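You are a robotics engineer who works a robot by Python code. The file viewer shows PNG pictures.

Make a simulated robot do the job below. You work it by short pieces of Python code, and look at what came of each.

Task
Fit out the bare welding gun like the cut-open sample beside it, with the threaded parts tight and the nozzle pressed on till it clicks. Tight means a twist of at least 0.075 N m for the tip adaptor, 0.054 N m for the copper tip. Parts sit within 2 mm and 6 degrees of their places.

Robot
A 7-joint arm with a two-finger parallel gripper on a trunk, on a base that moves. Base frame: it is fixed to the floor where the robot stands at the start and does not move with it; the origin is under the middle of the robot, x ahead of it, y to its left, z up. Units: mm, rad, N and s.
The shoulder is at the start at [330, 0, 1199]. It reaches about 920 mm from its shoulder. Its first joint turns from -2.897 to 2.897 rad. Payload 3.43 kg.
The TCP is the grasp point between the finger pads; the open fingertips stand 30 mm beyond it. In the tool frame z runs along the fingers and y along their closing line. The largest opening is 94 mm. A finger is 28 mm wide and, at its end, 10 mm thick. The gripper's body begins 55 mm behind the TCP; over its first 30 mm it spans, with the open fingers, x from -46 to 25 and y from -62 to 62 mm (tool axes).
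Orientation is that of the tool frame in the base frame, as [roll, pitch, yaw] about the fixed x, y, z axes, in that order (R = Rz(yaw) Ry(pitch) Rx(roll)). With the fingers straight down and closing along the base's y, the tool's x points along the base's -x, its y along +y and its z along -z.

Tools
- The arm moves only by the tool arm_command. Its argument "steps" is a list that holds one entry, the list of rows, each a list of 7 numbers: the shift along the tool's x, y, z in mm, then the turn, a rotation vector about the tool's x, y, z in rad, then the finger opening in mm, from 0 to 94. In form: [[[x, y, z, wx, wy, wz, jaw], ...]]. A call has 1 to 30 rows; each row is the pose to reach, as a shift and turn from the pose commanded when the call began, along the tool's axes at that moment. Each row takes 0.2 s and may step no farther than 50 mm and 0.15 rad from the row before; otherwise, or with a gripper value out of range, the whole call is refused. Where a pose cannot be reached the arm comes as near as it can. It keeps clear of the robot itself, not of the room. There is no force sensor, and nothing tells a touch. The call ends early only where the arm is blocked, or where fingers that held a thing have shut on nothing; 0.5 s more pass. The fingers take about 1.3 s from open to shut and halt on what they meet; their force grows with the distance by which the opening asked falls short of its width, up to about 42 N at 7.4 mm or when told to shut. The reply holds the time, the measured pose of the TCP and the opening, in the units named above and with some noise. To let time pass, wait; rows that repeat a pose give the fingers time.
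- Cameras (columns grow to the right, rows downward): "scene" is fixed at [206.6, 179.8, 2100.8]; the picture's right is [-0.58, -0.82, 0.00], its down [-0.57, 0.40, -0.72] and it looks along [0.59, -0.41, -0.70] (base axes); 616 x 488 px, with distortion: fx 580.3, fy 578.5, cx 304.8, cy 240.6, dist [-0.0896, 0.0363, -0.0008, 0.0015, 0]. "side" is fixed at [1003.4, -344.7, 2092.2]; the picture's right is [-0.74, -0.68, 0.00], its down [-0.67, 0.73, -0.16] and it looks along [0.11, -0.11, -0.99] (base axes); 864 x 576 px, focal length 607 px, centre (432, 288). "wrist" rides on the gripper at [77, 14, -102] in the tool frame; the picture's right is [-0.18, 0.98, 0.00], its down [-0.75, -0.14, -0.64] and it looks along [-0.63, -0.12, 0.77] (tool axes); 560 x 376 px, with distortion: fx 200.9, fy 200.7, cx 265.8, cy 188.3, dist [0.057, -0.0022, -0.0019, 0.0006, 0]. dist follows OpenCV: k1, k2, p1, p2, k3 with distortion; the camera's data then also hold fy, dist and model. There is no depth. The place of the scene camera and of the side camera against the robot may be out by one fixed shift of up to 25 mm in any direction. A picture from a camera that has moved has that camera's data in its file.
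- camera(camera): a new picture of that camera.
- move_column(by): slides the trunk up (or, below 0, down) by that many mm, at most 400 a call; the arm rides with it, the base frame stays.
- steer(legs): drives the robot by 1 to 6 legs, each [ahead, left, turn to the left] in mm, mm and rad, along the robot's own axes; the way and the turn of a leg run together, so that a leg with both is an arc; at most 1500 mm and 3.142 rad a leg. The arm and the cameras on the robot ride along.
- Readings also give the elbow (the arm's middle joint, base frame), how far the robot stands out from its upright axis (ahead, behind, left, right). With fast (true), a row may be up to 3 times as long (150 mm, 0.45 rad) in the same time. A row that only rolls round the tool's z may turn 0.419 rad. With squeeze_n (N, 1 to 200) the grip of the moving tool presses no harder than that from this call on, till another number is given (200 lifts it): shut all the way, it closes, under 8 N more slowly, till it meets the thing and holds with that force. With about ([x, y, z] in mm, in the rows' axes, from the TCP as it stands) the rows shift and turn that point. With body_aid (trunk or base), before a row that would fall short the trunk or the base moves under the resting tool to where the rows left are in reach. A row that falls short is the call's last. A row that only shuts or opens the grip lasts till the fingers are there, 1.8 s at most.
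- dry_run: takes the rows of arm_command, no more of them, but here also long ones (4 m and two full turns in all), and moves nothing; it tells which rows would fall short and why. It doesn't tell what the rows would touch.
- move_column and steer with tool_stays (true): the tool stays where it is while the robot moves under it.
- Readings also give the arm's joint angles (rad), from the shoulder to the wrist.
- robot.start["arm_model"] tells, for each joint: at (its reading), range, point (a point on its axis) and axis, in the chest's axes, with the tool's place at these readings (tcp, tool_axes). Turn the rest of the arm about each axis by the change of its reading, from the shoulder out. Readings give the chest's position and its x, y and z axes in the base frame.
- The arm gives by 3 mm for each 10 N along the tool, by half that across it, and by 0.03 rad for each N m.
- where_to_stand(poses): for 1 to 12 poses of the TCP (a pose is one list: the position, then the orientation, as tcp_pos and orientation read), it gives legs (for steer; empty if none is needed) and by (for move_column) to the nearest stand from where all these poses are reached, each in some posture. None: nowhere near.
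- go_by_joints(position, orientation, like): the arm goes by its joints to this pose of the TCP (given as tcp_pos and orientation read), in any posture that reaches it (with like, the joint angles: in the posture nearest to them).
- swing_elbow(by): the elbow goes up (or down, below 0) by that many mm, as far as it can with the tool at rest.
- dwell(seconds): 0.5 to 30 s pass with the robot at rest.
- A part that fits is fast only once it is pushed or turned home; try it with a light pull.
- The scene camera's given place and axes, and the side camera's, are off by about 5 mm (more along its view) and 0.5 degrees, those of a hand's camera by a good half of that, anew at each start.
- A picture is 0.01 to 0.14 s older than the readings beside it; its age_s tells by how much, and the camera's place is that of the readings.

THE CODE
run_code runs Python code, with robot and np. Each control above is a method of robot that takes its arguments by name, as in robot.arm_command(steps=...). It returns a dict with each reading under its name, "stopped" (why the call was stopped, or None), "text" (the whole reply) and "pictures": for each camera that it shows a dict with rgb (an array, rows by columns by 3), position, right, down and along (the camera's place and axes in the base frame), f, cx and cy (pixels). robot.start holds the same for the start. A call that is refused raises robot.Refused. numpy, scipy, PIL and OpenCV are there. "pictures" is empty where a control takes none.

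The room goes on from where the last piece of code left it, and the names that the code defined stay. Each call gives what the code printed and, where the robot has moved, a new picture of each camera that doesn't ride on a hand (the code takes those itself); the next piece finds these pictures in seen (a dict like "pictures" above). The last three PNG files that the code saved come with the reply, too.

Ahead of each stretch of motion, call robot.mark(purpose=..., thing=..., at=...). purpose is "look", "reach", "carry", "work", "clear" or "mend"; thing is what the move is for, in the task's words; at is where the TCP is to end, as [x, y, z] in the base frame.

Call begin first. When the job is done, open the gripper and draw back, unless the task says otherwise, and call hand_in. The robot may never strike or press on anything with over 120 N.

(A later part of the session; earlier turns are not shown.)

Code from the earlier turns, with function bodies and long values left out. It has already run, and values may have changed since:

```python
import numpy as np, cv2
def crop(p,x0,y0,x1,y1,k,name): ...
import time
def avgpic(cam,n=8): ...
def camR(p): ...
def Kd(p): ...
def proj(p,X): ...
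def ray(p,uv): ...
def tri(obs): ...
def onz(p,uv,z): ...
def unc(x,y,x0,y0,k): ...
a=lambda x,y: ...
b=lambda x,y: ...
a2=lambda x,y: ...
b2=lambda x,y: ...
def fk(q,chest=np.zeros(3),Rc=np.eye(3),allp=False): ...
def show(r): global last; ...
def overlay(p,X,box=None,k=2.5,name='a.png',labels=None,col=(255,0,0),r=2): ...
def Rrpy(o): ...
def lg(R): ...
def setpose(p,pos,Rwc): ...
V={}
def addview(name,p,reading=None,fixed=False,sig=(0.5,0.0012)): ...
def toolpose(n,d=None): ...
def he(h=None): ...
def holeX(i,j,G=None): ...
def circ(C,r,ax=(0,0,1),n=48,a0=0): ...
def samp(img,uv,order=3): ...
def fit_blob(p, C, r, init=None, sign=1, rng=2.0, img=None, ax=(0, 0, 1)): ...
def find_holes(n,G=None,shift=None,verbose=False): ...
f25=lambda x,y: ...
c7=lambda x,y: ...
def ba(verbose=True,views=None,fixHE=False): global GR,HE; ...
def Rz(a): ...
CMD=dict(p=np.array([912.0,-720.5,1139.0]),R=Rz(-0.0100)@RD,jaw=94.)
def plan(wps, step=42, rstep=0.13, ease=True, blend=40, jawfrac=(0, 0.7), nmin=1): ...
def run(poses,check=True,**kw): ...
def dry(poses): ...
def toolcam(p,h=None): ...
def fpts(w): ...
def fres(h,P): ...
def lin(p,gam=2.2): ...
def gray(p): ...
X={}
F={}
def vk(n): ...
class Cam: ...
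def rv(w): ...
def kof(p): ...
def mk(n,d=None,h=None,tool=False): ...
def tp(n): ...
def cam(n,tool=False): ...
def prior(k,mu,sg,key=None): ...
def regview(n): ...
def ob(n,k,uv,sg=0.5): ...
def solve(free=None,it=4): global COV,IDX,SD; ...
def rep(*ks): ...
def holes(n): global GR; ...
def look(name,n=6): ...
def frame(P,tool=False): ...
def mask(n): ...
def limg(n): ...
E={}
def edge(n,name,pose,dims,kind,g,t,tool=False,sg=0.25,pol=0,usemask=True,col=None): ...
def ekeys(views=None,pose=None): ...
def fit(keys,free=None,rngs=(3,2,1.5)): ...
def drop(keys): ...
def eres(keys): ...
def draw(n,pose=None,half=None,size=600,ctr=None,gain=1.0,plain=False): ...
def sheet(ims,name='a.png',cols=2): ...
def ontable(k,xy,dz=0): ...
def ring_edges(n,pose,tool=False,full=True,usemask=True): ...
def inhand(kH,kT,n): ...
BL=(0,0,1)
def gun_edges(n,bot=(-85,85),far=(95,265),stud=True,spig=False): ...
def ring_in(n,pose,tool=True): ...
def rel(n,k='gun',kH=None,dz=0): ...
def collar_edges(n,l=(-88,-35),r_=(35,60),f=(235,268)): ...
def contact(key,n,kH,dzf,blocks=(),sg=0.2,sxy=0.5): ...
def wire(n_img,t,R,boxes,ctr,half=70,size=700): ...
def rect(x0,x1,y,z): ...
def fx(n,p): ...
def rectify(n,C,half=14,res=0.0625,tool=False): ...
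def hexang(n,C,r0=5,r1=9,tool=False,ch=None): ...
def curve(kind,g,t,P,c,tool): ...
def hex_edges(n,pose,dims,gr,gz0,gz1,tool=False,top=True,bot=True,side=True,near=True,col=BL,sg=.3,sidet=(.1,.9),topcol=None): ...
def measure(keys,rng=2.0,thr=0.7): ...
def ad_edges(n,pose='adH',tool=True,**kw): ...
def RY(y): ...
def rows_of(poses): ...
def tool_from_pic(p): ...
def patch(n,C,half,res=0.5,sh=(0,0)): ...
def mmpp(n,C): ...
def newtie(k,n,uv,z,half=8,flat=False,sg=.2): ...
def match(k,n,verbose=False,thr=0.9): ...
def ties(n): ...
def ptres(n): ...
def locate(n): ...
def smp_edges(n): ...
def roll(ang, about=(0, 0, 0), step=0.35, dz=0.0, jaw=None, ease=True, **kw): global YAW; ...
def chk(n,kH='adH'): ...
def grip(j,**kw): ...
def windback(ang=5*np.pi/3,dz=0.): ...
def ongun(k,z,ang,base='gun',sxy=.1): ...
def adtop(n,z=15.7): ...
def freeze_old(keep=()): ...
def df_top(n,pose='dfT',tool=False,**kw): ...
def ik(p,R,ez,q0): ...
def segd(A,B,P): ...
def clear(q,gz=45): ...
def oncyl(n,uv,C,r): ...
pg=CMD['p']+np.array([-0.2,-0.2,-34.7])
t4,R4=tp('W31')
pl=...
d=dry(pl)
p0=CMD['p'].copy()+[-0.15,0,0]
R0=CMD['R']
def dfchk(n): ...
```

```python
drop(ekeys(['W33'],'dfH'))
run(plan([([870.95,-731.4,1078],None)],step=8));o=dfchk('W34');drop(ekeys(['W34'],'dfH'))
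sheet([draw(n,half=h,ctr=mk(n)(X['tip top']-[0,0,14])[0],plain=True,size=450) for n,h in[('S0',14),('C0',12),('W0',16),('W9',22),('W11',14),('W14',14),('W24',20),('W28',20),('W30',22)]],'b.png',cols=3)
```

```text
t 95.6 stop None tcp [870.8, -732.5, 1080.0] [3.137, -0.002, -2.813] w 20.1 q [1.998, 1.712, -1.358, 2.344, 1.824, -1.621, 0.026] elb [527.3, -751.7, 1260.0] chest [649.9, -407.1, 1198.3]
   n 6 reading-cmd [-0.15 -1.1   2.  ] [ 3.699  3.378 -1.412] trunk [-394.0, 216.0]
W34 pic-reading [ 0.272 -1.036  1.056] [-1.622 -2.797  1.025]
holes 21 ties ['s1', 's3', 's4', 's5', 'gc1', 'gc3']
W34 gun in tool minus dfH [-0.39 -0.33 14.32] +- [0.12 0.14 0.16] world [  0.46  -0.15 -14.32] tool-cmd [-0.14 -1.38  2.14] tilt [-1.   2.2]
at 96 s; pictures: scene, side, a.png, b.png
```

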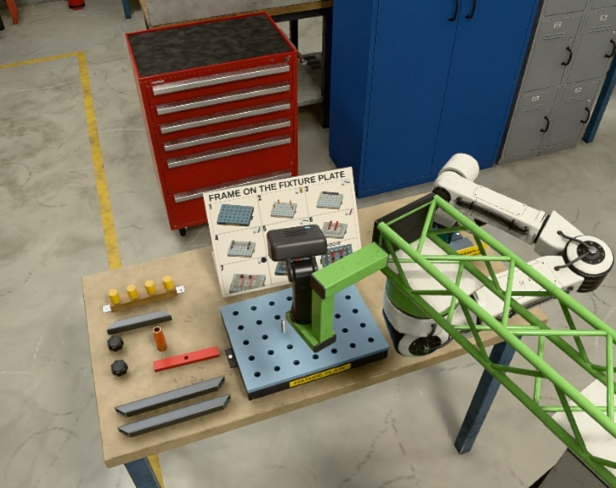

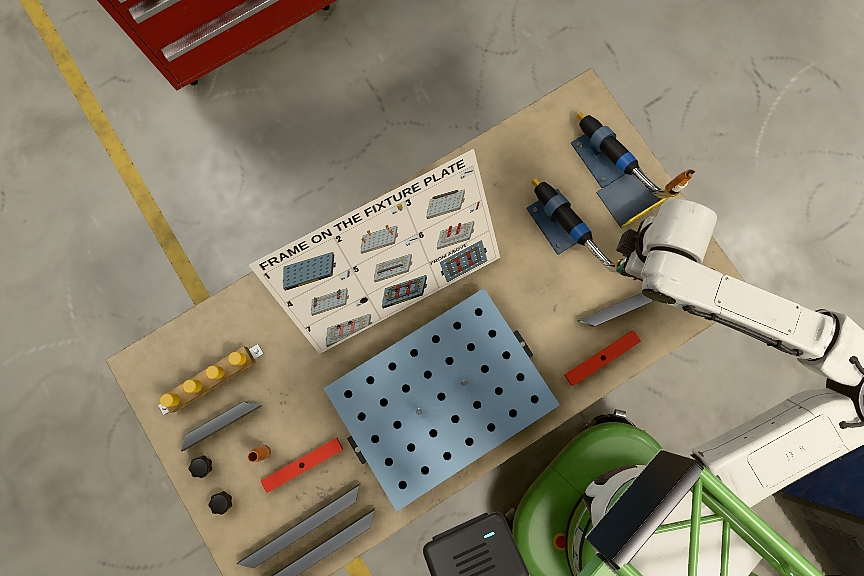

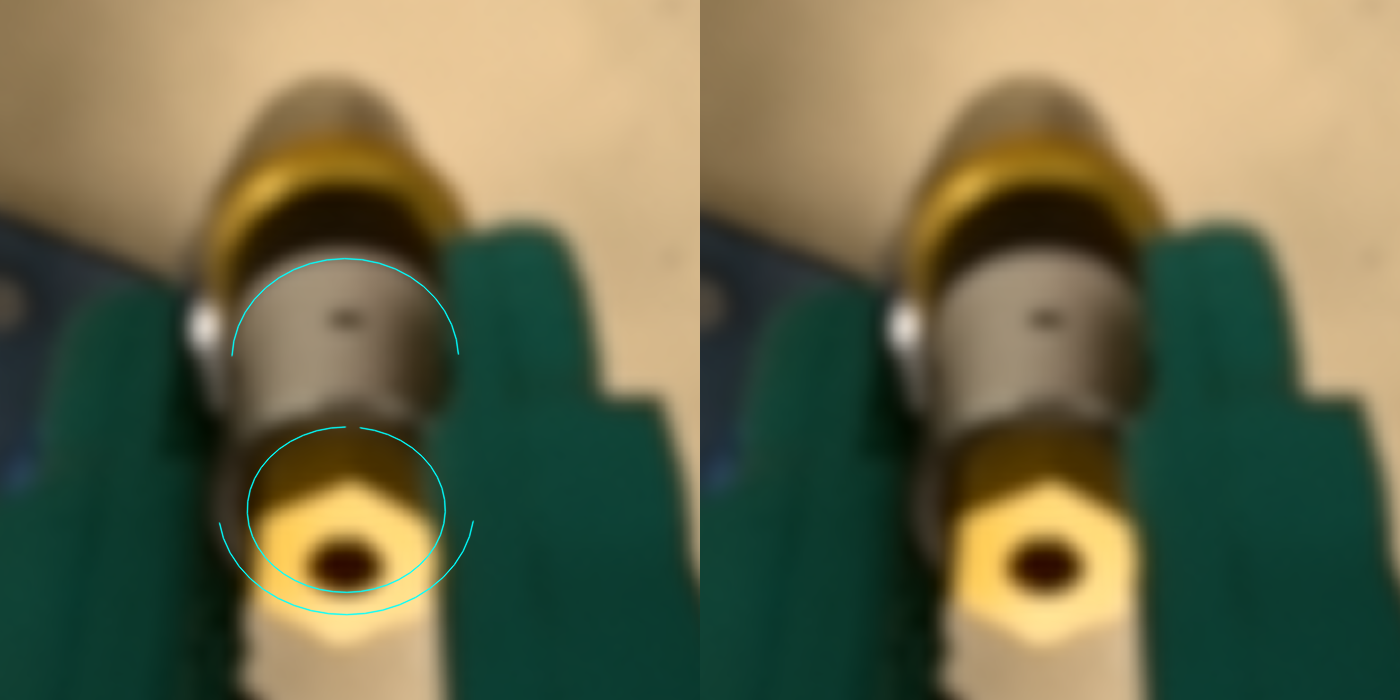

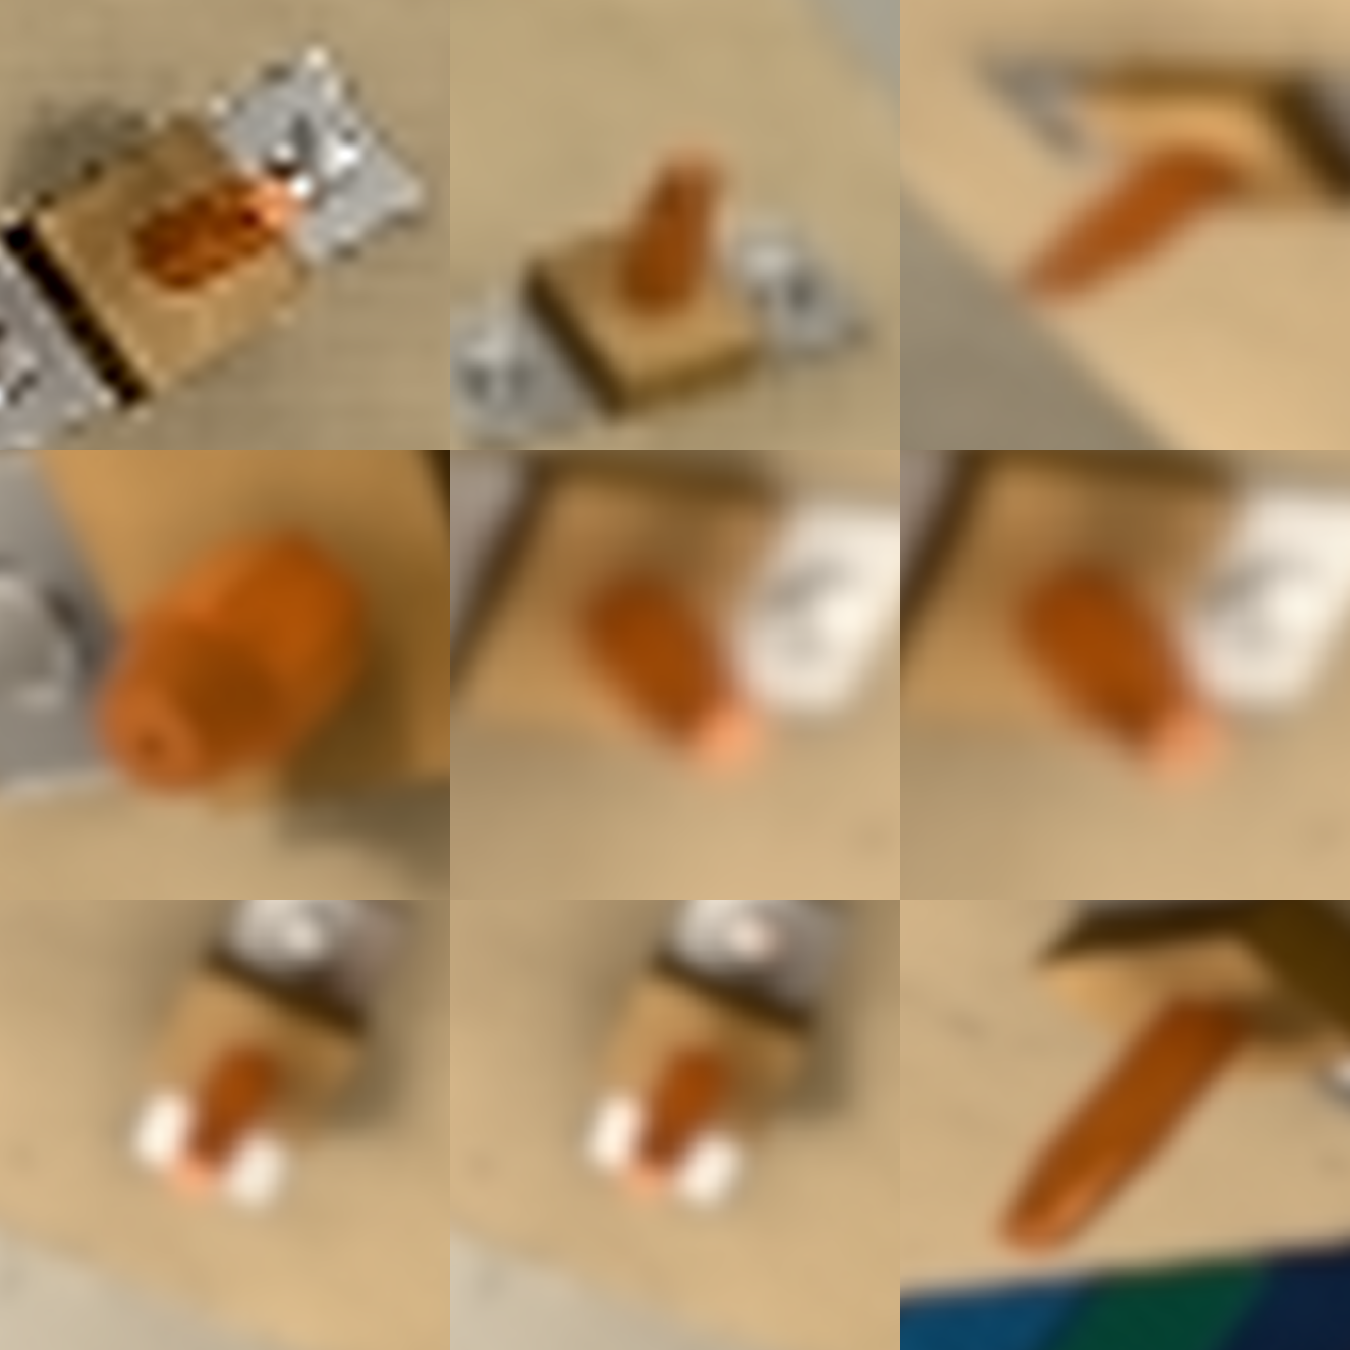

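```python
contact('c34','W34','dfH',lambda D:D[2],['ringD'])
ongun('adG',14.2,36,sxy=.25);hex_edges('W34','adG','adD',lambda D:D[0],lambda D:0,lambda D:D[1],bot=False,side=False,topcol=(-1,-1,1));edge('W34','hole','adG','adD','arc',lambda D:(D[2],D[1]),(0,352),col=(1,1,0),sg=.3)
for k in [k for k in X if k.startswith('ad@')]: drop(ekeys(pose=k));F.pop(('on',k),None)
fit(ekeys(pose='adG'),free=['adG']);t=time.time();solve();print(time.time()-t);rep('HE','gun','adG','tip top','dfH','adH','tz')
CU=(-0.25,1,1)
X['tpD']=np.array([5.,20,30,3.]);prior('tpD',X['tpD'],[.5,2,1,.5])
F['tiptop']=(['tpT','tpD','tip top'],lambda P,D,T:np.r_[(P[:3]+frame(P)[1]*D[2]-T)/.05,P[3:5]/8],False)
def tip_edges(n,pose='tpT',tool=False,bot=True,top=True,side=True):
    hex_edges(n,pose,'tpD',lambda D:D[0],lambda D:0,lambda D:D[1],tool=tool,top=False,bot=bot,side=side,col=CU)
    if top: edge(n,'top',pose,'tpD','arc',lambda D:(D[3],D[2]),(100,260),col=CU,tool=tool,sg=.35)
res_=[]
for a0 in(5,20,35,50):
    drop(ekeys(pose='tpT'));X['tpT']=np.r_[X['tip top']-[0,0,30],0,0,a0];X['tpD']=np.array([5.,20,30,3.])
    for n in['W9','W10','W30','W0']: tip_edges(n)
    c=fit(ekeys(pose='tpT'),free=['tpT','tpD','tip top']);print(a0,round(c,1),X['tpT'].round(2),X['tpD'].round(2));res_.append((c,X['tpT'].copy(),X['tpD'].copy()))
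_,X['tpT'],X['tpD']=min(res_,key=lambda z:z[0]);drop(ekeys(pose='tpT'))
for n in['W9','W10','W30','W0']: tip_edges(n)
fit(ekeys(pose='tpT'),free=['tpT','tpD','tip top']);rep('tpT','tpD')
sheet([draw(n,'tpT') for n in['W9','W10','W30','W0']])
```

```text
4.023984432220459
HE [ 1.62  1.57 -1.48 -1.46 -0.61  0.53] +- [0.12 0.1  0.49 0.28 0.31 0.54]
gun [ 871.01 -732.56 1028.34   -0.31    0.31] +- [0.12 0.11 0.53 2.74 2.56]
adG [ 871.01 -732.37 1042.6     0.01    0.09   33.51] +- [0.27 0.17 0.72 1.   1.   4.13]
tip top [ 772.81 -903.22  899.8 ] +- [0.21 0.34 0.71]
dfH [-0.08  0.4  37.65  7.15  6.68] +- [0.24 0.17 0.57 7.94 6.65]
adH [ 1.15  0.32 42.83 -0.48  6.29 29.92] +- [0.31 0.2  0.66 7.74 6.51 0.98]
tz [858.59] +- [0.51]
5 31.2 [ 772.35 -903.19  869.58   11.97    2.82   -5.65] [ 4.99 20.01 30.51  3.37]
20 30.9 [ 772.48 -903.09  869.86    8.37    1.48   34.51] [ 4.88 20.   30.3   3.37]
35 25.9 [ 772.49 -903.08  869.9     8.28    1.24   39.55] [ 4.88 19.99 30.27  3.37]
50 31.8 [ 772.44 -903.01  870.02    9.02    0.08   47.24] [ 4.93 19.97 30.19  3.37]
tpT [ 772.49 -903.08  869.9     8.27    1.25   39.51] +- [0.08 0.14 0.31 3.76 6.   3.17]
tpD [ 4.88 20.   30.27  3.37] +- [0.05 2.   0.37 0.12]
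at 96 s; pictures: a.png
```

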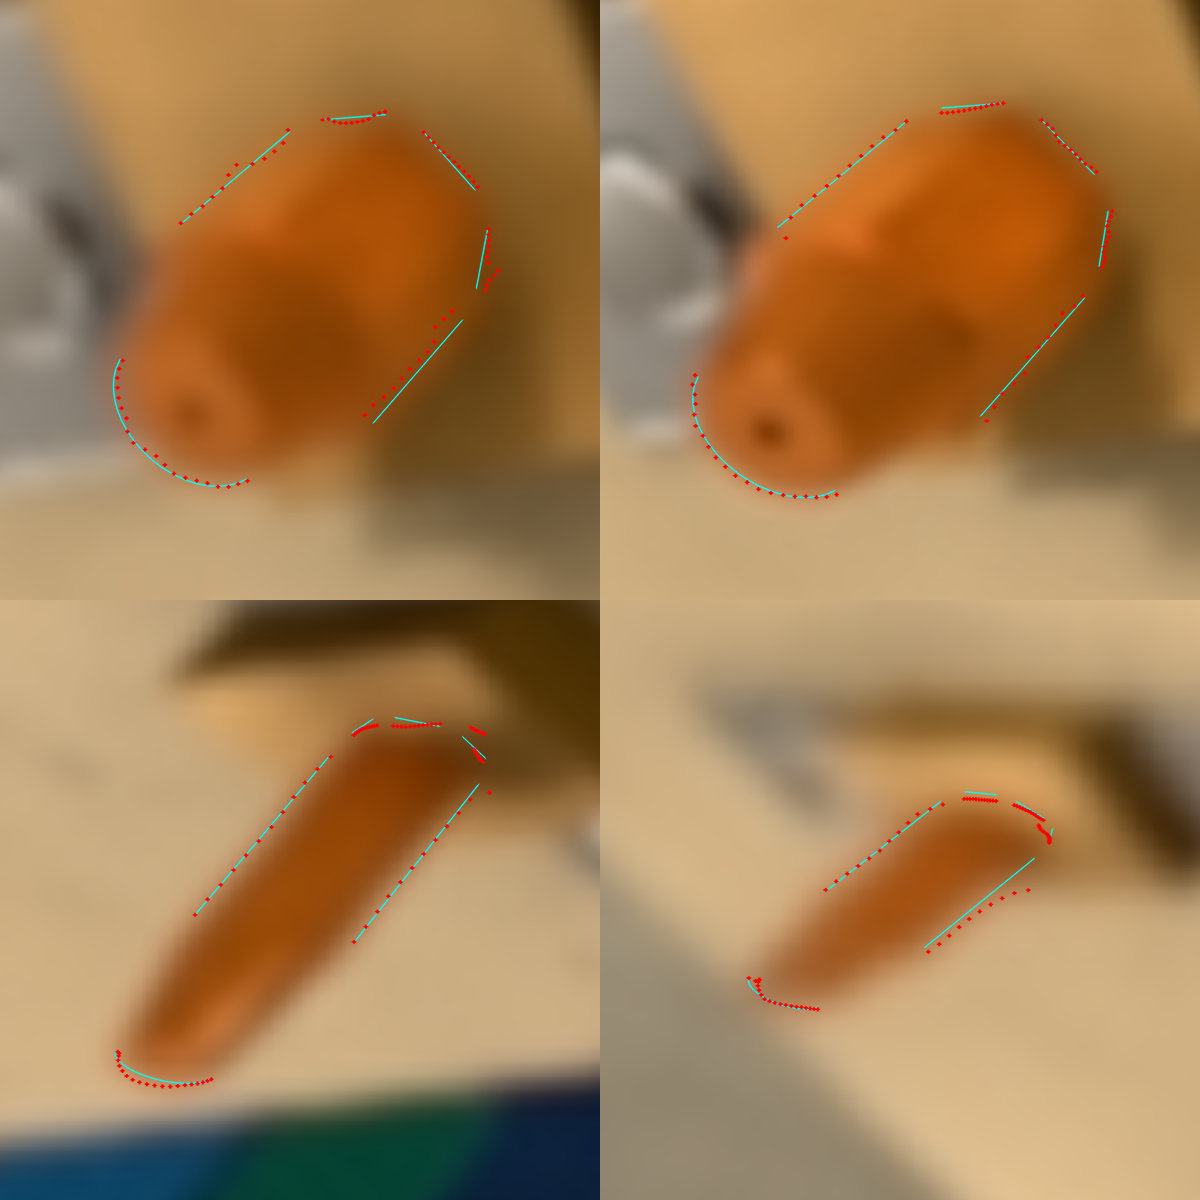

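```python
robot.mark(purpose='clear',thing='white gas diffuser',at=[871,-732,1079])
grip(31)
T0=np.array([772.8,-902.3]);yt=np.radians(9.5)
pl=plan([([871,-731.4,1132],None),([785,-880,1060],RY(yt)),(np.r_[T0,985],None),(np.r_[T0,942],None)],step=38,blend=35);d=dry(pl);print(np.array([p[0] for p in pl]).round(0).tolist())
if 'every row' in d['text']:
    robot.mark(purpose='reach',thing='copper tip',at=[773,-903,905])
    run(pl);YAW=yt;print(clear(last['joint angles']));locate('W35')
    tip_edges('W35');f=fit_blob(cam('W35'),X['tip top'],.8,img=limg('W35')[...,0],rng=1.2);print(f);ob('W35','tip top',f[0],.2)
    f=fit_blob(cam('W10'),X['tip top'],.7,img=limg('W10')[...,0],rng=1.5);print(f);ob('W10','tip top',f[0],.2)
    fit(ekeys(['W35']),rngs=(2.5,1.5));rep('tpT','tpD','v:W35');eres(ekeys(['W35']));rel('W35','tpT');rel('W35','tip top')
    sheet([draw('W35',half=25,ctr=(266,145)),draw('W35',half=25,ctr=(266,145),plain=True)],'b.png')
```

```text
t 96.4 stop None tcp [871.8, -732.4, 1077.9] [3.137, -0.002, -2.813] w 31.1 q [1.997, 1.71, -1.363, 2.346, 1.819, -1.62, 0.031] elb [531.1, -752.8, 1257.0] chest [650.0, -407.1, 1198.0]
   n 1 reading-cmd [ 0.85 -1.   -0.1 ] [ 3.699  3.378 -1.412] trunk [-394.0, 216.0]
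dry: every row is in reach
[[871.0, -731.0, 1090.0], [871.0, -732.0, 1113.0], [862.0, -747.0, 1124.0], [846.0, -775.0, 1111.0], [829.0, -804.0, 1097.0], [812.0, -833.0, 1083.0], [796.0, -861.0, 1068.0], [784.0, -882.0, 1045.0], [777.0, -894.0, 1013.0], [773.0, -902.0, 978.0], [773.0, -902.0, 954.0], [773.0, -902.0, 942.0]]
t 99.3 stop None tcp [772.7, -902.9, 941.2] [3.139, 0.0, -2.974] w 31.1 q [2.157, 1.497, -1.653, 1.948, 1.475, -1.522, -0.382] elb [471.2, -734.3, 1169.9] chest [649.9, -407.0, 1197.5]
   n 12 reading-cmd [-0.1 -0.6 -0.8] [2.557 0.43  1.786] trunk [-394.0, 216.0]
{'gun': [366, 320, 156, 156], 'sample': [459, 351, 135, 129]}
W35 pic-reading [-0.471  0.524  1.1  ] [0.33  0.495 1.077]
holes 0 ties ['s2', 's4', 's5', 'tc1']
(array([263.922, 149.761]), np.float64(0.025142216080875985), np.float64(-0.024891770827847298), np.float32(11.42263))
(array([147.807, 127.202]), np.float64(0.09946635129050942), np.float64(0.07529353448423483), np.float32(26.88034))
tpT [ 772.53 -903.29  869.55    8.34    2.83   38.38] +- [0.18 0.22 0.62 3.51 5.16 2.71]
tpD [ 4.88 20.01 30.61  3.26] +- [0.05 2.   0.33 0.1 ]
v:W35 [-0.05  0.24 -0.24 -0.33  0.11  0.12] +- [0.24 0.22 0.3  1.   1.12 0.77]
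   ('W35', 'tpT', 'hb0') 12 mean -0.45 sd 0.11
   ('W35', 'tpT', 'hs0') 12 mean 0.47 sd 0.12
   ('W35', 'tpT', 'hb1') 12 mean -0.18 sd 0.12
   ('W35', 'tpT', 'hb2') 12 mean 0.22 sd 0.05
   ('W35', 'tpT', 'hs3') 12 mean -0.54 sd 0.49
   ('W35', 'tpT', 'top') 9 mean -0.58 sd 0.52
W35 tpT in tool minus None [ 0.   -1.07 71.95] +- [0.2  0.16 0.65] world [  0.12  -0.88 -71.95] tool-cmd [-0.39 -0.1  -0.49] tilt [-0.8  2.4]
W35 tip top in tool minus None [-0.26 -0.95 41.34] +- [0.19 0.15 0.59] world [  0.38  -0.79 -41.34] tool-cmd [-0.39 -0.1  -0.49] tilt [-0.8  2.4]
at 99 s; pictures: scene, side, b.png
```

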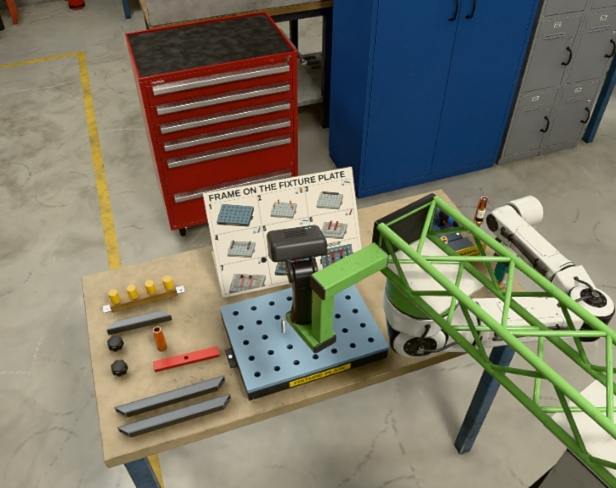

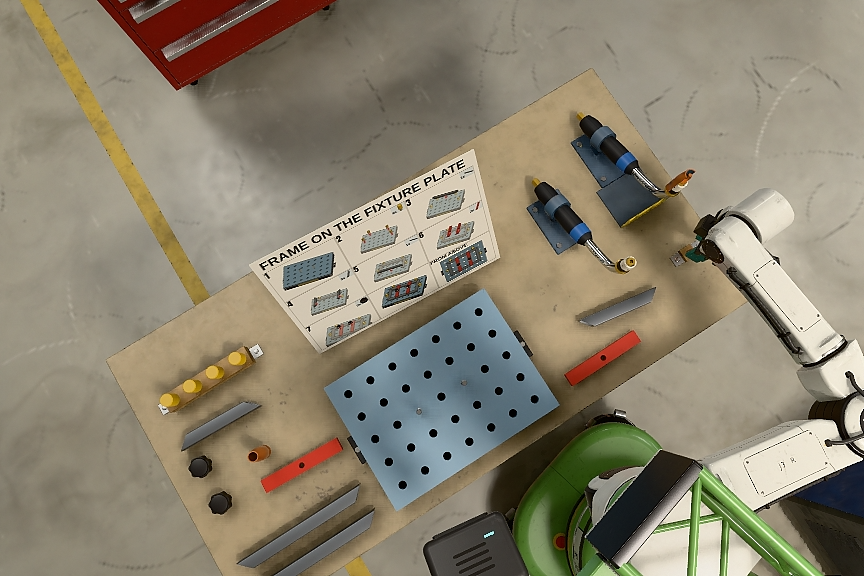

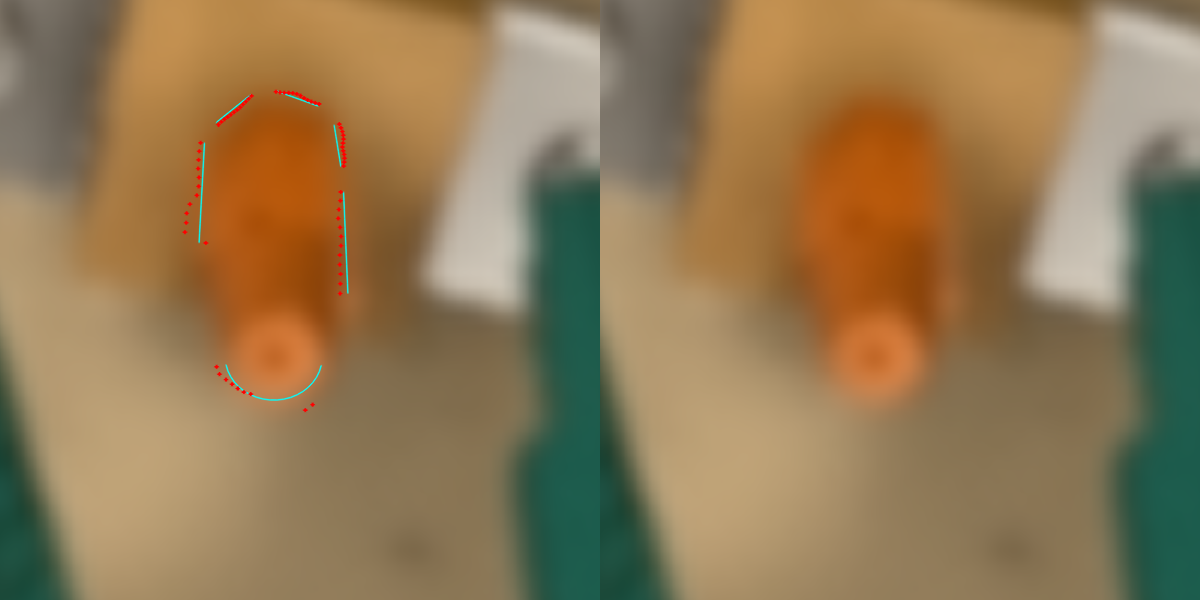

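```python
pg=CMD['p']+np.array([0.2,-0.6,-37])
pl=plan([(pg,None)],step=25)+[(pg,CMD['R'],0.)]
r=run(pl,squeeze_n=20);locate('W36')
t4,R4=tp('W36');X['tpH']=np.r_[R4.T@(X['tpT'][:3]-t4),0,0,30];print(X['tpH']);X['tpH'][1]=.3
def inhand(kH,kT,n):
    def fn(H_,T_,d):
        t,R=V[n]['p0']+d[:3],rv(d[3:]/1000)@V[n]['R0'];p=R.T@(T_[:3]-t);a=R.T@frame(T_)[1]
        return np.array([(H_[0]-p[0])/0.5,(H_[1]-.3)/0.25,(H_[2]-p[2])/0.3,(H_[3]-a[0]*1000)/10,H_[4]/8])
    F[('inhand',kH)]=([kH,kT,vk(n)],fn,False)
inhand('tpH','tpT','W36');F['tpHang']=(['tpH'],lambda P:(P[5:]-30)/2.,False)
def tiphole(n,pose='tpH',add=True):
    P=X[pose];f=fit_blob(cam(n,True),P[:3]+frame(P,True)[1]*X['tpD'][2],.8,img=limg(n)[...,0],rng=1.3);print('tip hole',n,f)
    if add: F[('pt',n,'tiphole')]=(['HE',pose,'tpD'],lambda h,P,D:(mk(n,None,h,True)(P[:3]+frame(P,True)[1]*D[2])[0]-f[0])/[.5,.2],True)
tip_edges('W36','tpH',True,side=False);tiphole('W36')
fit(ekeys(['W36']),free=['tpH',vk('W36')]);rep('tpH','v:W36');eres(ekeys(['W36']));rel('W36','tpT','tpH')
sheet([draw('W36',half=30,ctr=(266,160)),draw('W36',half=30,ctr=(266,160),plain=True,gain=1.3)])
```

```text
t 102.6 stop None tcp [772.3, -904.8, 903.9] [3.136, 0.0, -2.976] w 8.8 q [2.152, 1.438, -1.709, 1.918, 1.403, -1.489, -0.396] elb [477.9, -729.5, 1143.5] chest [649.9, -407.0, 1197.6]
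   n 5 reading-cmd [-0.7 -1.9 -1.1] [ 5.516  0.922 -0.214] trunk [-394.0, 216.0]
W36 pic-reading [1.143 0.914 0.457] [-2.42   1.806  2.698]
holes 0 ties ['s2', 's4', 'tc0']
[-0.159  0.848 34.574  0.     0.    30.   ]
tip hole W36 (array([265.764, 177.651]), np.float64(0.12590818023319975), np.float64(0.00463138315247961), np.float32(-6.6397243))
tpH [-0.34  0.39 34.57 -6.64  2.78 29.96] +- [0.31 0.2  0.38 7.97 6.91 1.99]
v:W36 [-0.3   0.05  0.   -0.12  0.14  0.74] +- [0.14 0.17 0.29 1.01 1.16 0.76]
   ('W36', 'tpH', 'hb4') 3 mean 0.35 sd 0.01
   ('W36', 'tpH', 'hb5') 12 mean 0.11 sd 0.20
W36 tpT in tool minus tpH [0.17 0.45 0.01] +- [0.3  0.25 0.28] world [-0.24  0.42 -0.01] tool-cmd [-0.43 -1.39 -0.87] tilt [-2.   4.2]
at 103 s; pictures: scene, side, a.png
```

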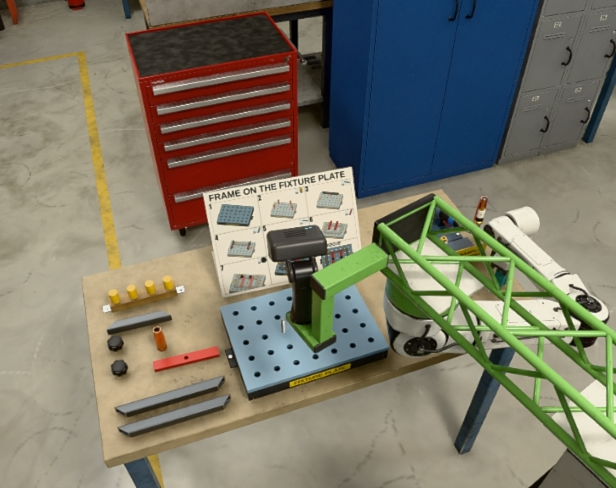

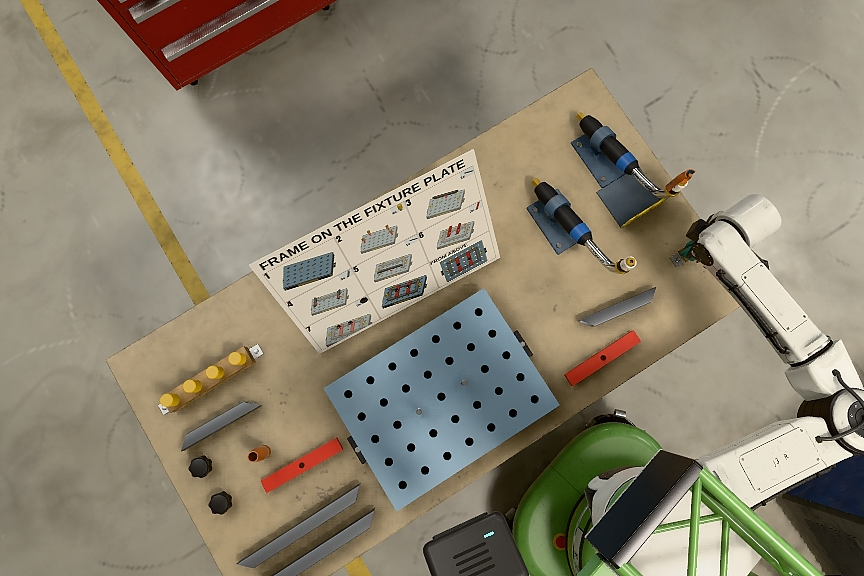

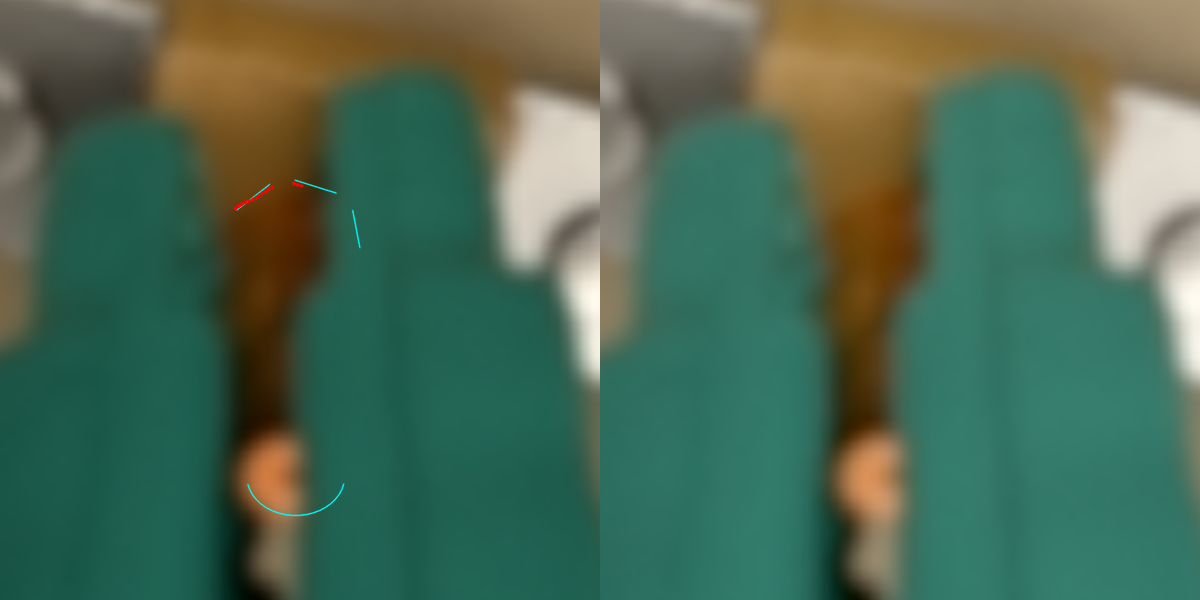

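```python
p0=CMD['p'].copy();y0=YAW;y1=3.25
pl=[(p0+[0,0,7],RY(y0),0.),(p0+[0,0,22],RY(y0),0.),(p0+[0,0,52],RY(y0),0.)]
N=24;v=np.ones(N);v[[0,-1]]=.35;v[[1,-2]]=.7;U=np.cumsum(v)/v.sum()
Bz=np.array([p0+[0,0,52],[770,-895,1175],[830,-800,1160],[871.2,-731.2,1128]])
for k,u in enumerate(U):
    t=1-(1-(k+1)/N)**1.7
    pl.append(((1-t)**3*Bz[0]+3*t*(1-t)**2*Bz[1]+3*t*t*(1-t)*Bz[2]+t**3*Bz[3],RY(y0+u*(y1-y0)),0.))
print(np.array([p[0] for p in pl]).round(0).tolist(),np.diff(U).max()*(y1-y0))
print('camera to sample',min(segd(X['smp'][:3],X['smp'][:3]+[0,0,78],p+R@np.array([80,14,-100])) for p,R,j in pl))
d=dry(pl)
if 'every row' in d['text']:
    robot.mark(purpose='carry',thing='copper tip',at=[871,-732,1112])
    run(pl);YAW=y1;locate('W37');smp_edges('W37');fit(ekeys(['W37']),free=[vk('W37')],rngs=(2,1.5))
    tip_edges('W37','tpH',True,side=False);X['thD']=np.array([3.,8]);prior('thD',[3,8],[.3,3]);edge('W37','th','tpH','thD','arc',lambda D:(D[0],-D[1]),(-90,90),col=CU,tool=True)
    rel('W37','adG','tpH',30.5)
    sheet([draw('W37',half=42,ctr=(266,145),size=700),draw('W37',half=42,ctr=(266,145),plain=True,gain=1.2,size=700)])
```

```text
[[773.0, -903.0, 912.0], [773.0, -903.0, 927.0], [773.0, -903.0, 957.0], [773.0, -900.0, 999.0], [775.0, -895.0, 1034.0], [778.0, -888.0, 1063.0], [782.0, -880.0, 1086.0], [787.0, -871.0, 1104.0], [793.0, -861.0, 1118.0], [799.0, -851.0, 1128.0], [805.0, -840.0, 1136.0], [812.0, -830.0, 1141.0], [818.0, -819.0, 1144.0], [824.0, -809.0, 1146.0], [830.0, -799.0, 1146.0], [836.0, -789.0, 1146.0], [841.0, -780.0, 1145.0], [846.0, -772.0, 1143.0], [851.0, -765.0, 1141.0], [855.0, -758.0, 1139.0], [859.0, -751.0, 1136.0], [862.0, -746.0, 1134.0], [865.0, -741.0, 1132.0], [868.0, -737.0, 1131.0], [869.0, -734.0, 1129.0], [871.0, -732.0, 1128.0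], [871.0, -731.0, 1128.0]] 0.1395562769710653
camera to sample 149.78523759117914
dry: every row is in reach
t 108.3 stop None tcp [870.1, -731.7, 1127.2] [3.14, -0.001, 0.107] w 8.8 q [1.963, 1.669, -1.182, 2.299, 1.908, -1.789, -2.868] elb [535.7, -757.8, 1251.9] chest [650.7, -406.0, 1199.8]
   n 27 reading-cmd [-1.1 -0.5 -0.8] [-1.476 -1.165 -1.408] trunk [-394.0, 216.0]
W37 pic-reading [0.365 0.15  0.545] [0.382 0.822 3.646]
holes 8 ties ['s1', 's2', 's3', 's4', 's5', 'tc1', 'bar2', 'bar2c', 'tab bolt', 'gc4']
W37 adG in tool minus tpH [ 0.51 -0.43 20.44] +- [0.16 0.18 0.18] world [  0.49   0.45 -20.44] tool-cmd [-0.43 -1.13  0.14] tilt [ 1.6 -1.8]
at 108 s; pictures: scene, side, a.png
```

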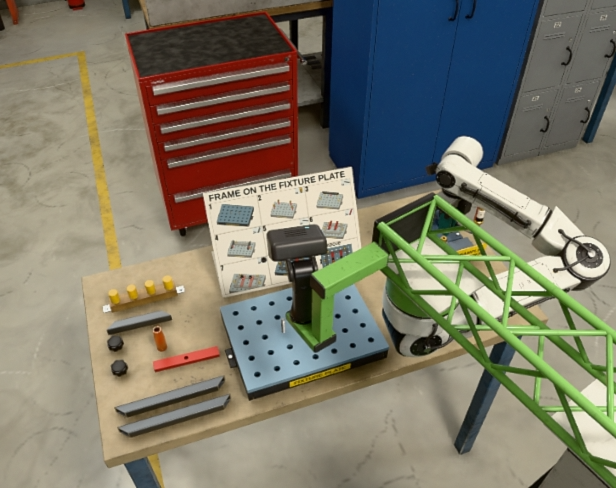

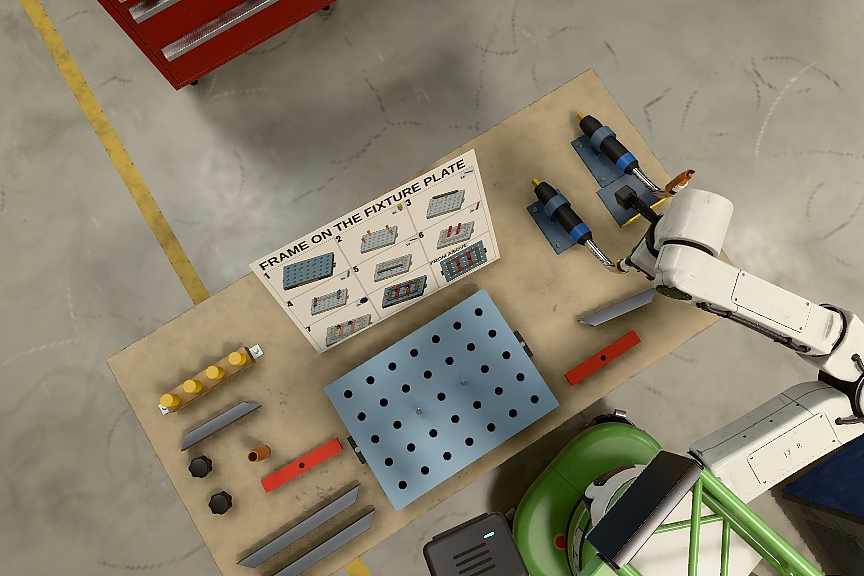

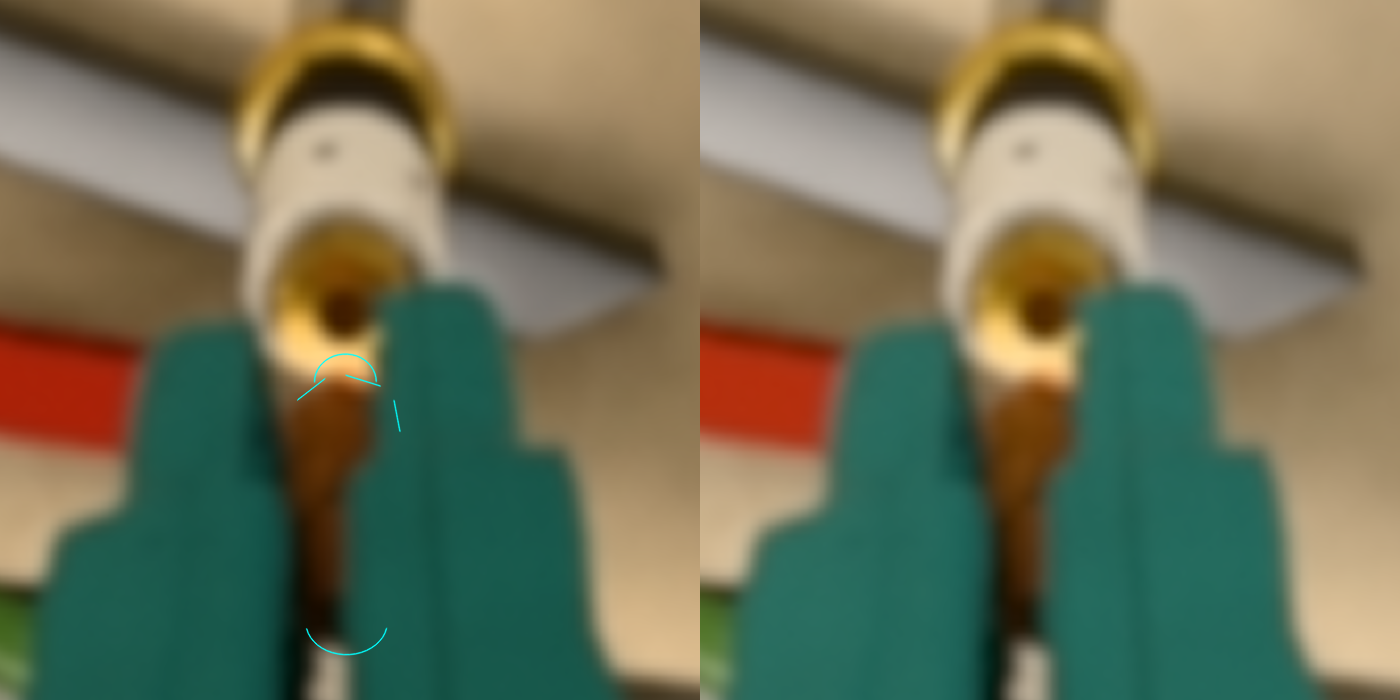

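```python
def lview(n,ctr,hx,hy,k=16,gam=1.0,mx=None):
    M=np.array([[k,0,hx*k-k*ctr[0]],[0,k,hy*k-k*ctr[1]]]);im=cv2.warpAffine(limg(n).astype(np.float32),M.astype(float),(2*hx*k,2*hy*k),flags=cv2.INTER_CUBIC);return im,M
from scipy.signal import fftconvolve
def deconv(n,sig=0.95,it=25):
    im=limg(n)+.5;e=im.copy()
    for i in range(it): e*=cv2.GaussianBlur(im/cv2.GaussianBlur(e,(0,0),sig),(0,0),sig)
    return e
def dview(n,ctr,hx,hy,k=14,gam=2.6,pose=None):
    M=np.array([[k,0,hx*k-k*ctr[0]],[0,k,hy*k-k*ctr[1]]],float);im=cv2.warpAffine((255*(np.clip(deconv(n),0,255)/255)**(1/gam)).astype(np.float32),M,(2*hx*k,2*hy*k),flags=cv2.INTER_CUBIC);im=np.clip(im,0,255).astype(np.uint8)
    if pose:
        for kk in ekeys([n],pose):
            e=E[kk];c=mk(n,tool=e['tool']);q=c(curve(e['kind'],e['g'](X[e['dims']]),e['t'],X[e['pose']],c,e['tool']));cv2.polylines(im,[np.round((q*k+M[:,2])*16).astype(np.int32)],False,(0,255,255),1,cv2.LINE_AA,4)
    return im
hex_edges('W37','adG','adD',lambda D:D[0],lambda D:0,lambda D:D[1],bot=False,side=False,topcol=(-1,-1,1));edge('W37','hole','adG','adD','arc',lambda D:(D[2],D[1]),(0,352),col=(1,1,0),sg=.3)
sheet([dview('W36',(266,158),15,34,pose='tpH'),dview('W37',(266,158),15,34,pose=['tpH','adG']),dview('W37',(266,158),15,34,gam=1.6)],cols=3)
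for n in('W36','W37'): print(n);print(np.c_[np.arange(170,188),limg(n)[170:188,263]].round(0).T)
print(np.c_[np.arange(140,154),limg('W37')[140:154,265]].round(0).T)
```

```text
W36
[[170. 171. 172. 173. 174. 175. 176. 177. 178. 179. 180. 181. 182. 183. 184. 185. 186. 187.]
 [  9.   8.   8.  22.  64. 121. 157. 167. 168. 166. 147. 107.  69.  53.  52.  56.  58.  49.]
 [  3.   2.   2.   6.  22.  44.  58.  59.  59.  62.  59.  48.  37.  34.  37.  43.  46.  38.]
 [  0.   0.   0.   0.   5.  13.  17.  16.  17.  19.  20.  18.  15.  16.  20.  24.  26.  21.]]
W37
[[170. 171. 172. 173. 174. 175. 176. 177. 178. 179. 180. 181. 182. 183. 184. 185. 186. 187.]
 [ 15.  13.  12.  10.   7.   4.   2.   2.   2.   5.  19.  49.  76.  85.  89. 100. 107.  91.]
 [  4.   3.   3.   3.   2.   1.   1.   1.   1.   3.  15.  41.  64.  71.  74.  83.  89.  77.]
 [  0.   0.   0.   0.   0.   0.   0.   0.   0.   1.   9.  28.  46.  51.  52.  59.  64.  55.]]
[[140. 141. 142. 143. 144. 145. 146. 147. 148. 149. 150. 151. 152. 153.]
 [ 17.  17.  18.  39. 113. 214. 253. 237. 164.  91.  52.  42.  41.  39.]
 [  3.   4.   4.  16.  67. 139. 164. 134.  76.  31.  12.   9.  10.   9.]
 [  0.   0.   0.   1.  18.  49.  60.  46.  21.   4.   0.   0.   0.   0.]]
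at 108 s; pictures: a.png
```

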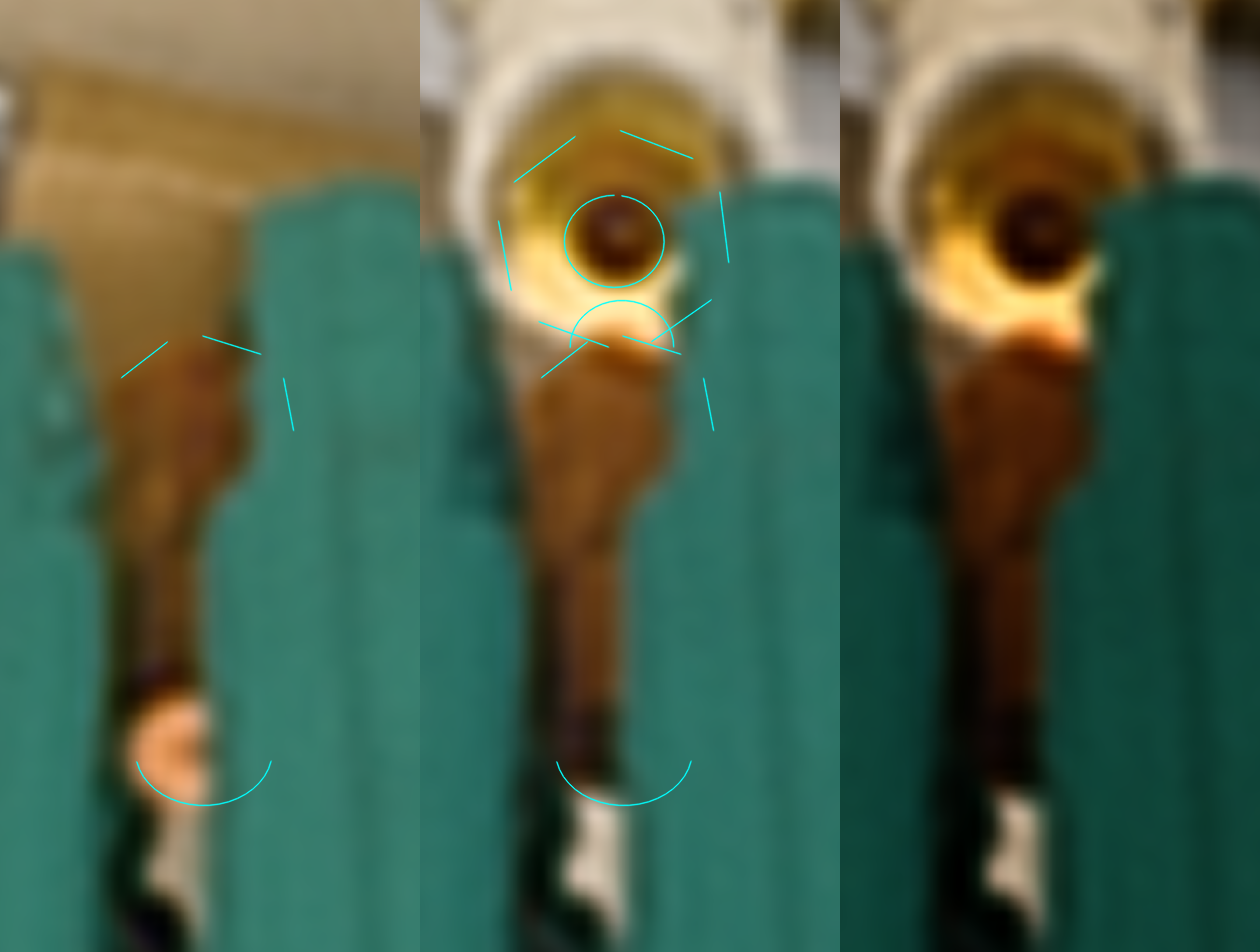

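```python
drop(ekeys(['W37'],['tpH','adG']))
run(plan([(CMD['p']+[0.3,0.3,-10.5],None)],step=12))
def tpchk(n,kH='tpH'):
    locate(n)
    if YAW>3: smp_edges(n);fit(ekeys([n],'smp'),free=[vk(n)],rngs=(2,1.5))
    o=rel(n,'adG',kH,30.5);print(limg(n)[176:186,263,1].round(0))
    sheet([dview(n,(266,158),22,34,k=12),dview(n,(266,158),22,34,k=12,gam=1.8)]);return o
o=tpchk('W38')
```

```text
t 109.2 stop None tcp [870.8, -732.3, 1116.7] [-3.141, -0.003, 0.105] w 8.8 q [1.962, 1.649, -1.204, 2.311, 1.88, -1.782, -2.861] elb [536.7, -761.8, 1242.1] chest [650.8, -406.0, 1199.8]
   n 3 reading-cmd [-0.7 -1.4 -0.8] [ 0.909 -2.92  -3.406] trunk [-394.0, 216.0]
W38 pic-reading [0.54  1.943 0.142] [-0.725  1.165  1.048]
holes 8 ties ['s1', 's2', 's3', 's4', 's5', 'tc1', 'bar2', 'tab bolt', 'gc4']
W38 adG in tool minus tpH [-0.42 -0.18  9.4 ] +- [0.16 0.18 0.17] world [-0.41  0.13 -9.4 ] tool-cmd [ 0.13 -1.16 -0.4 ] tilt [ 2.6 -0.5]
[ 1.  1.  1.  3. 17. 45. 71. 79. 82. 89.]
at 109 s; pictures: scene, side, a.png
```

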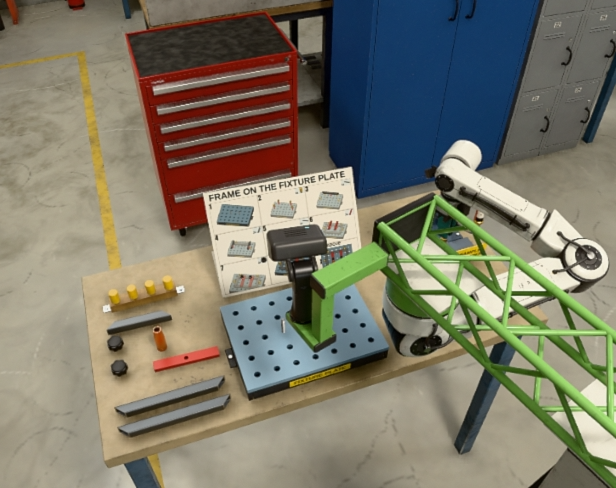

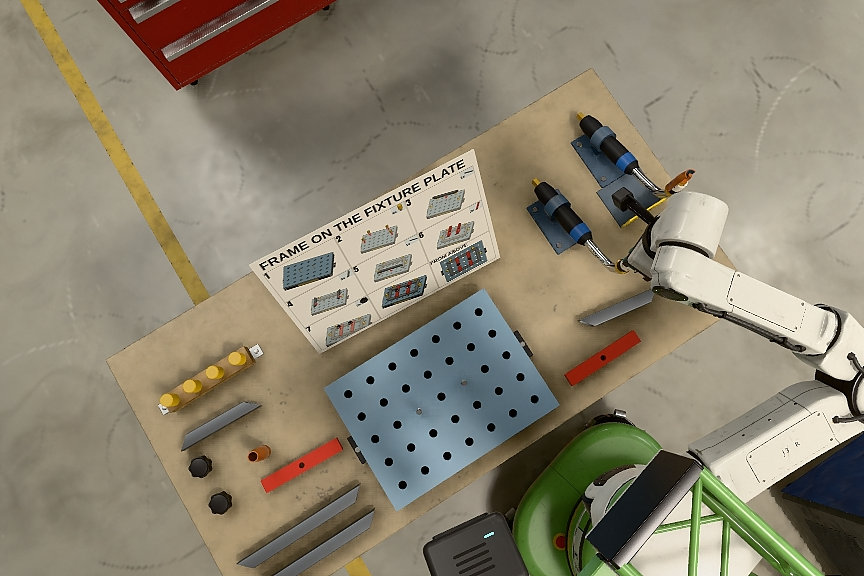

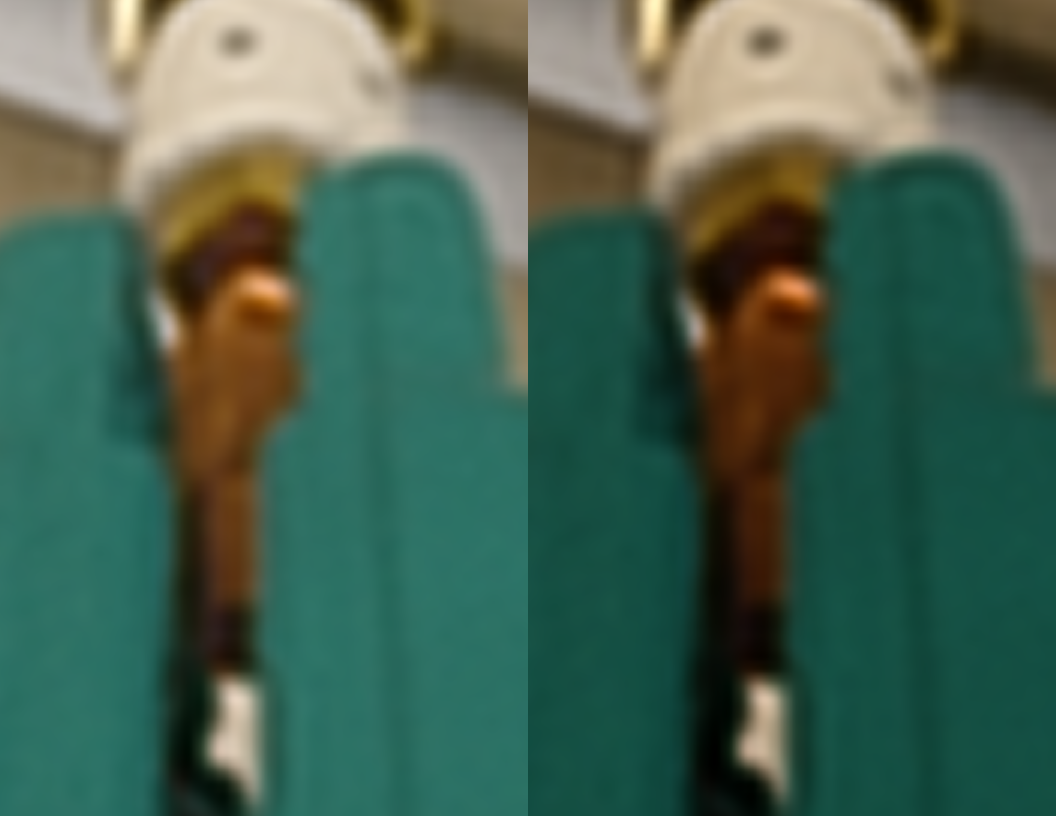

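```python
p0=CMD['p'].copy()+[-0.2,0,0];R0=CMD['R']
run([(p0+[0,0,-2],R0,0.),(p0+[0,0,-4.5],R0,0.),(p0+[0,0,-7],R0,0.)]);o=tpchk('W39')
```

```text
t 110.2 stop None tcp [871.1, -733.6, 1111.0] [3.14, -0.003, 0.105] w 8.8 q [1.967, 1.637, -1.218, 2.32, 1.862, -1.778, -2.862] elb [534.7, -760.5, 1236.3] chest [650.7, -406.0, 1199.8]
   n 3 reading-cmd [-0.2 -2.7  0.5] [-1.264 -3.153 -3.41 ] trunk [-394.0, 216.0]
W39 pic-reading [-1.059  2.412 -0.421] [-0.208 -0.533  0.566]
holes 8 ties ['s1', 's2', 's3', 's4', 's5', 'bar2', 'bar2c', 'tab bolt', 'gc4']
W39 adG in tool minus tpH [ 0.62 -0.58  2.86] +- [0.16 0.18 0.17] world [ 0.56  0.64 -2.86] tool-cmd [-0.67 -1.64  0.06] tilt [ 3.4 -1.4]
[ 0.  1.  1.  4. 20. 56. 87. 92. 84. 86.]
at 110 s; pictures: scene, side, a.png
```

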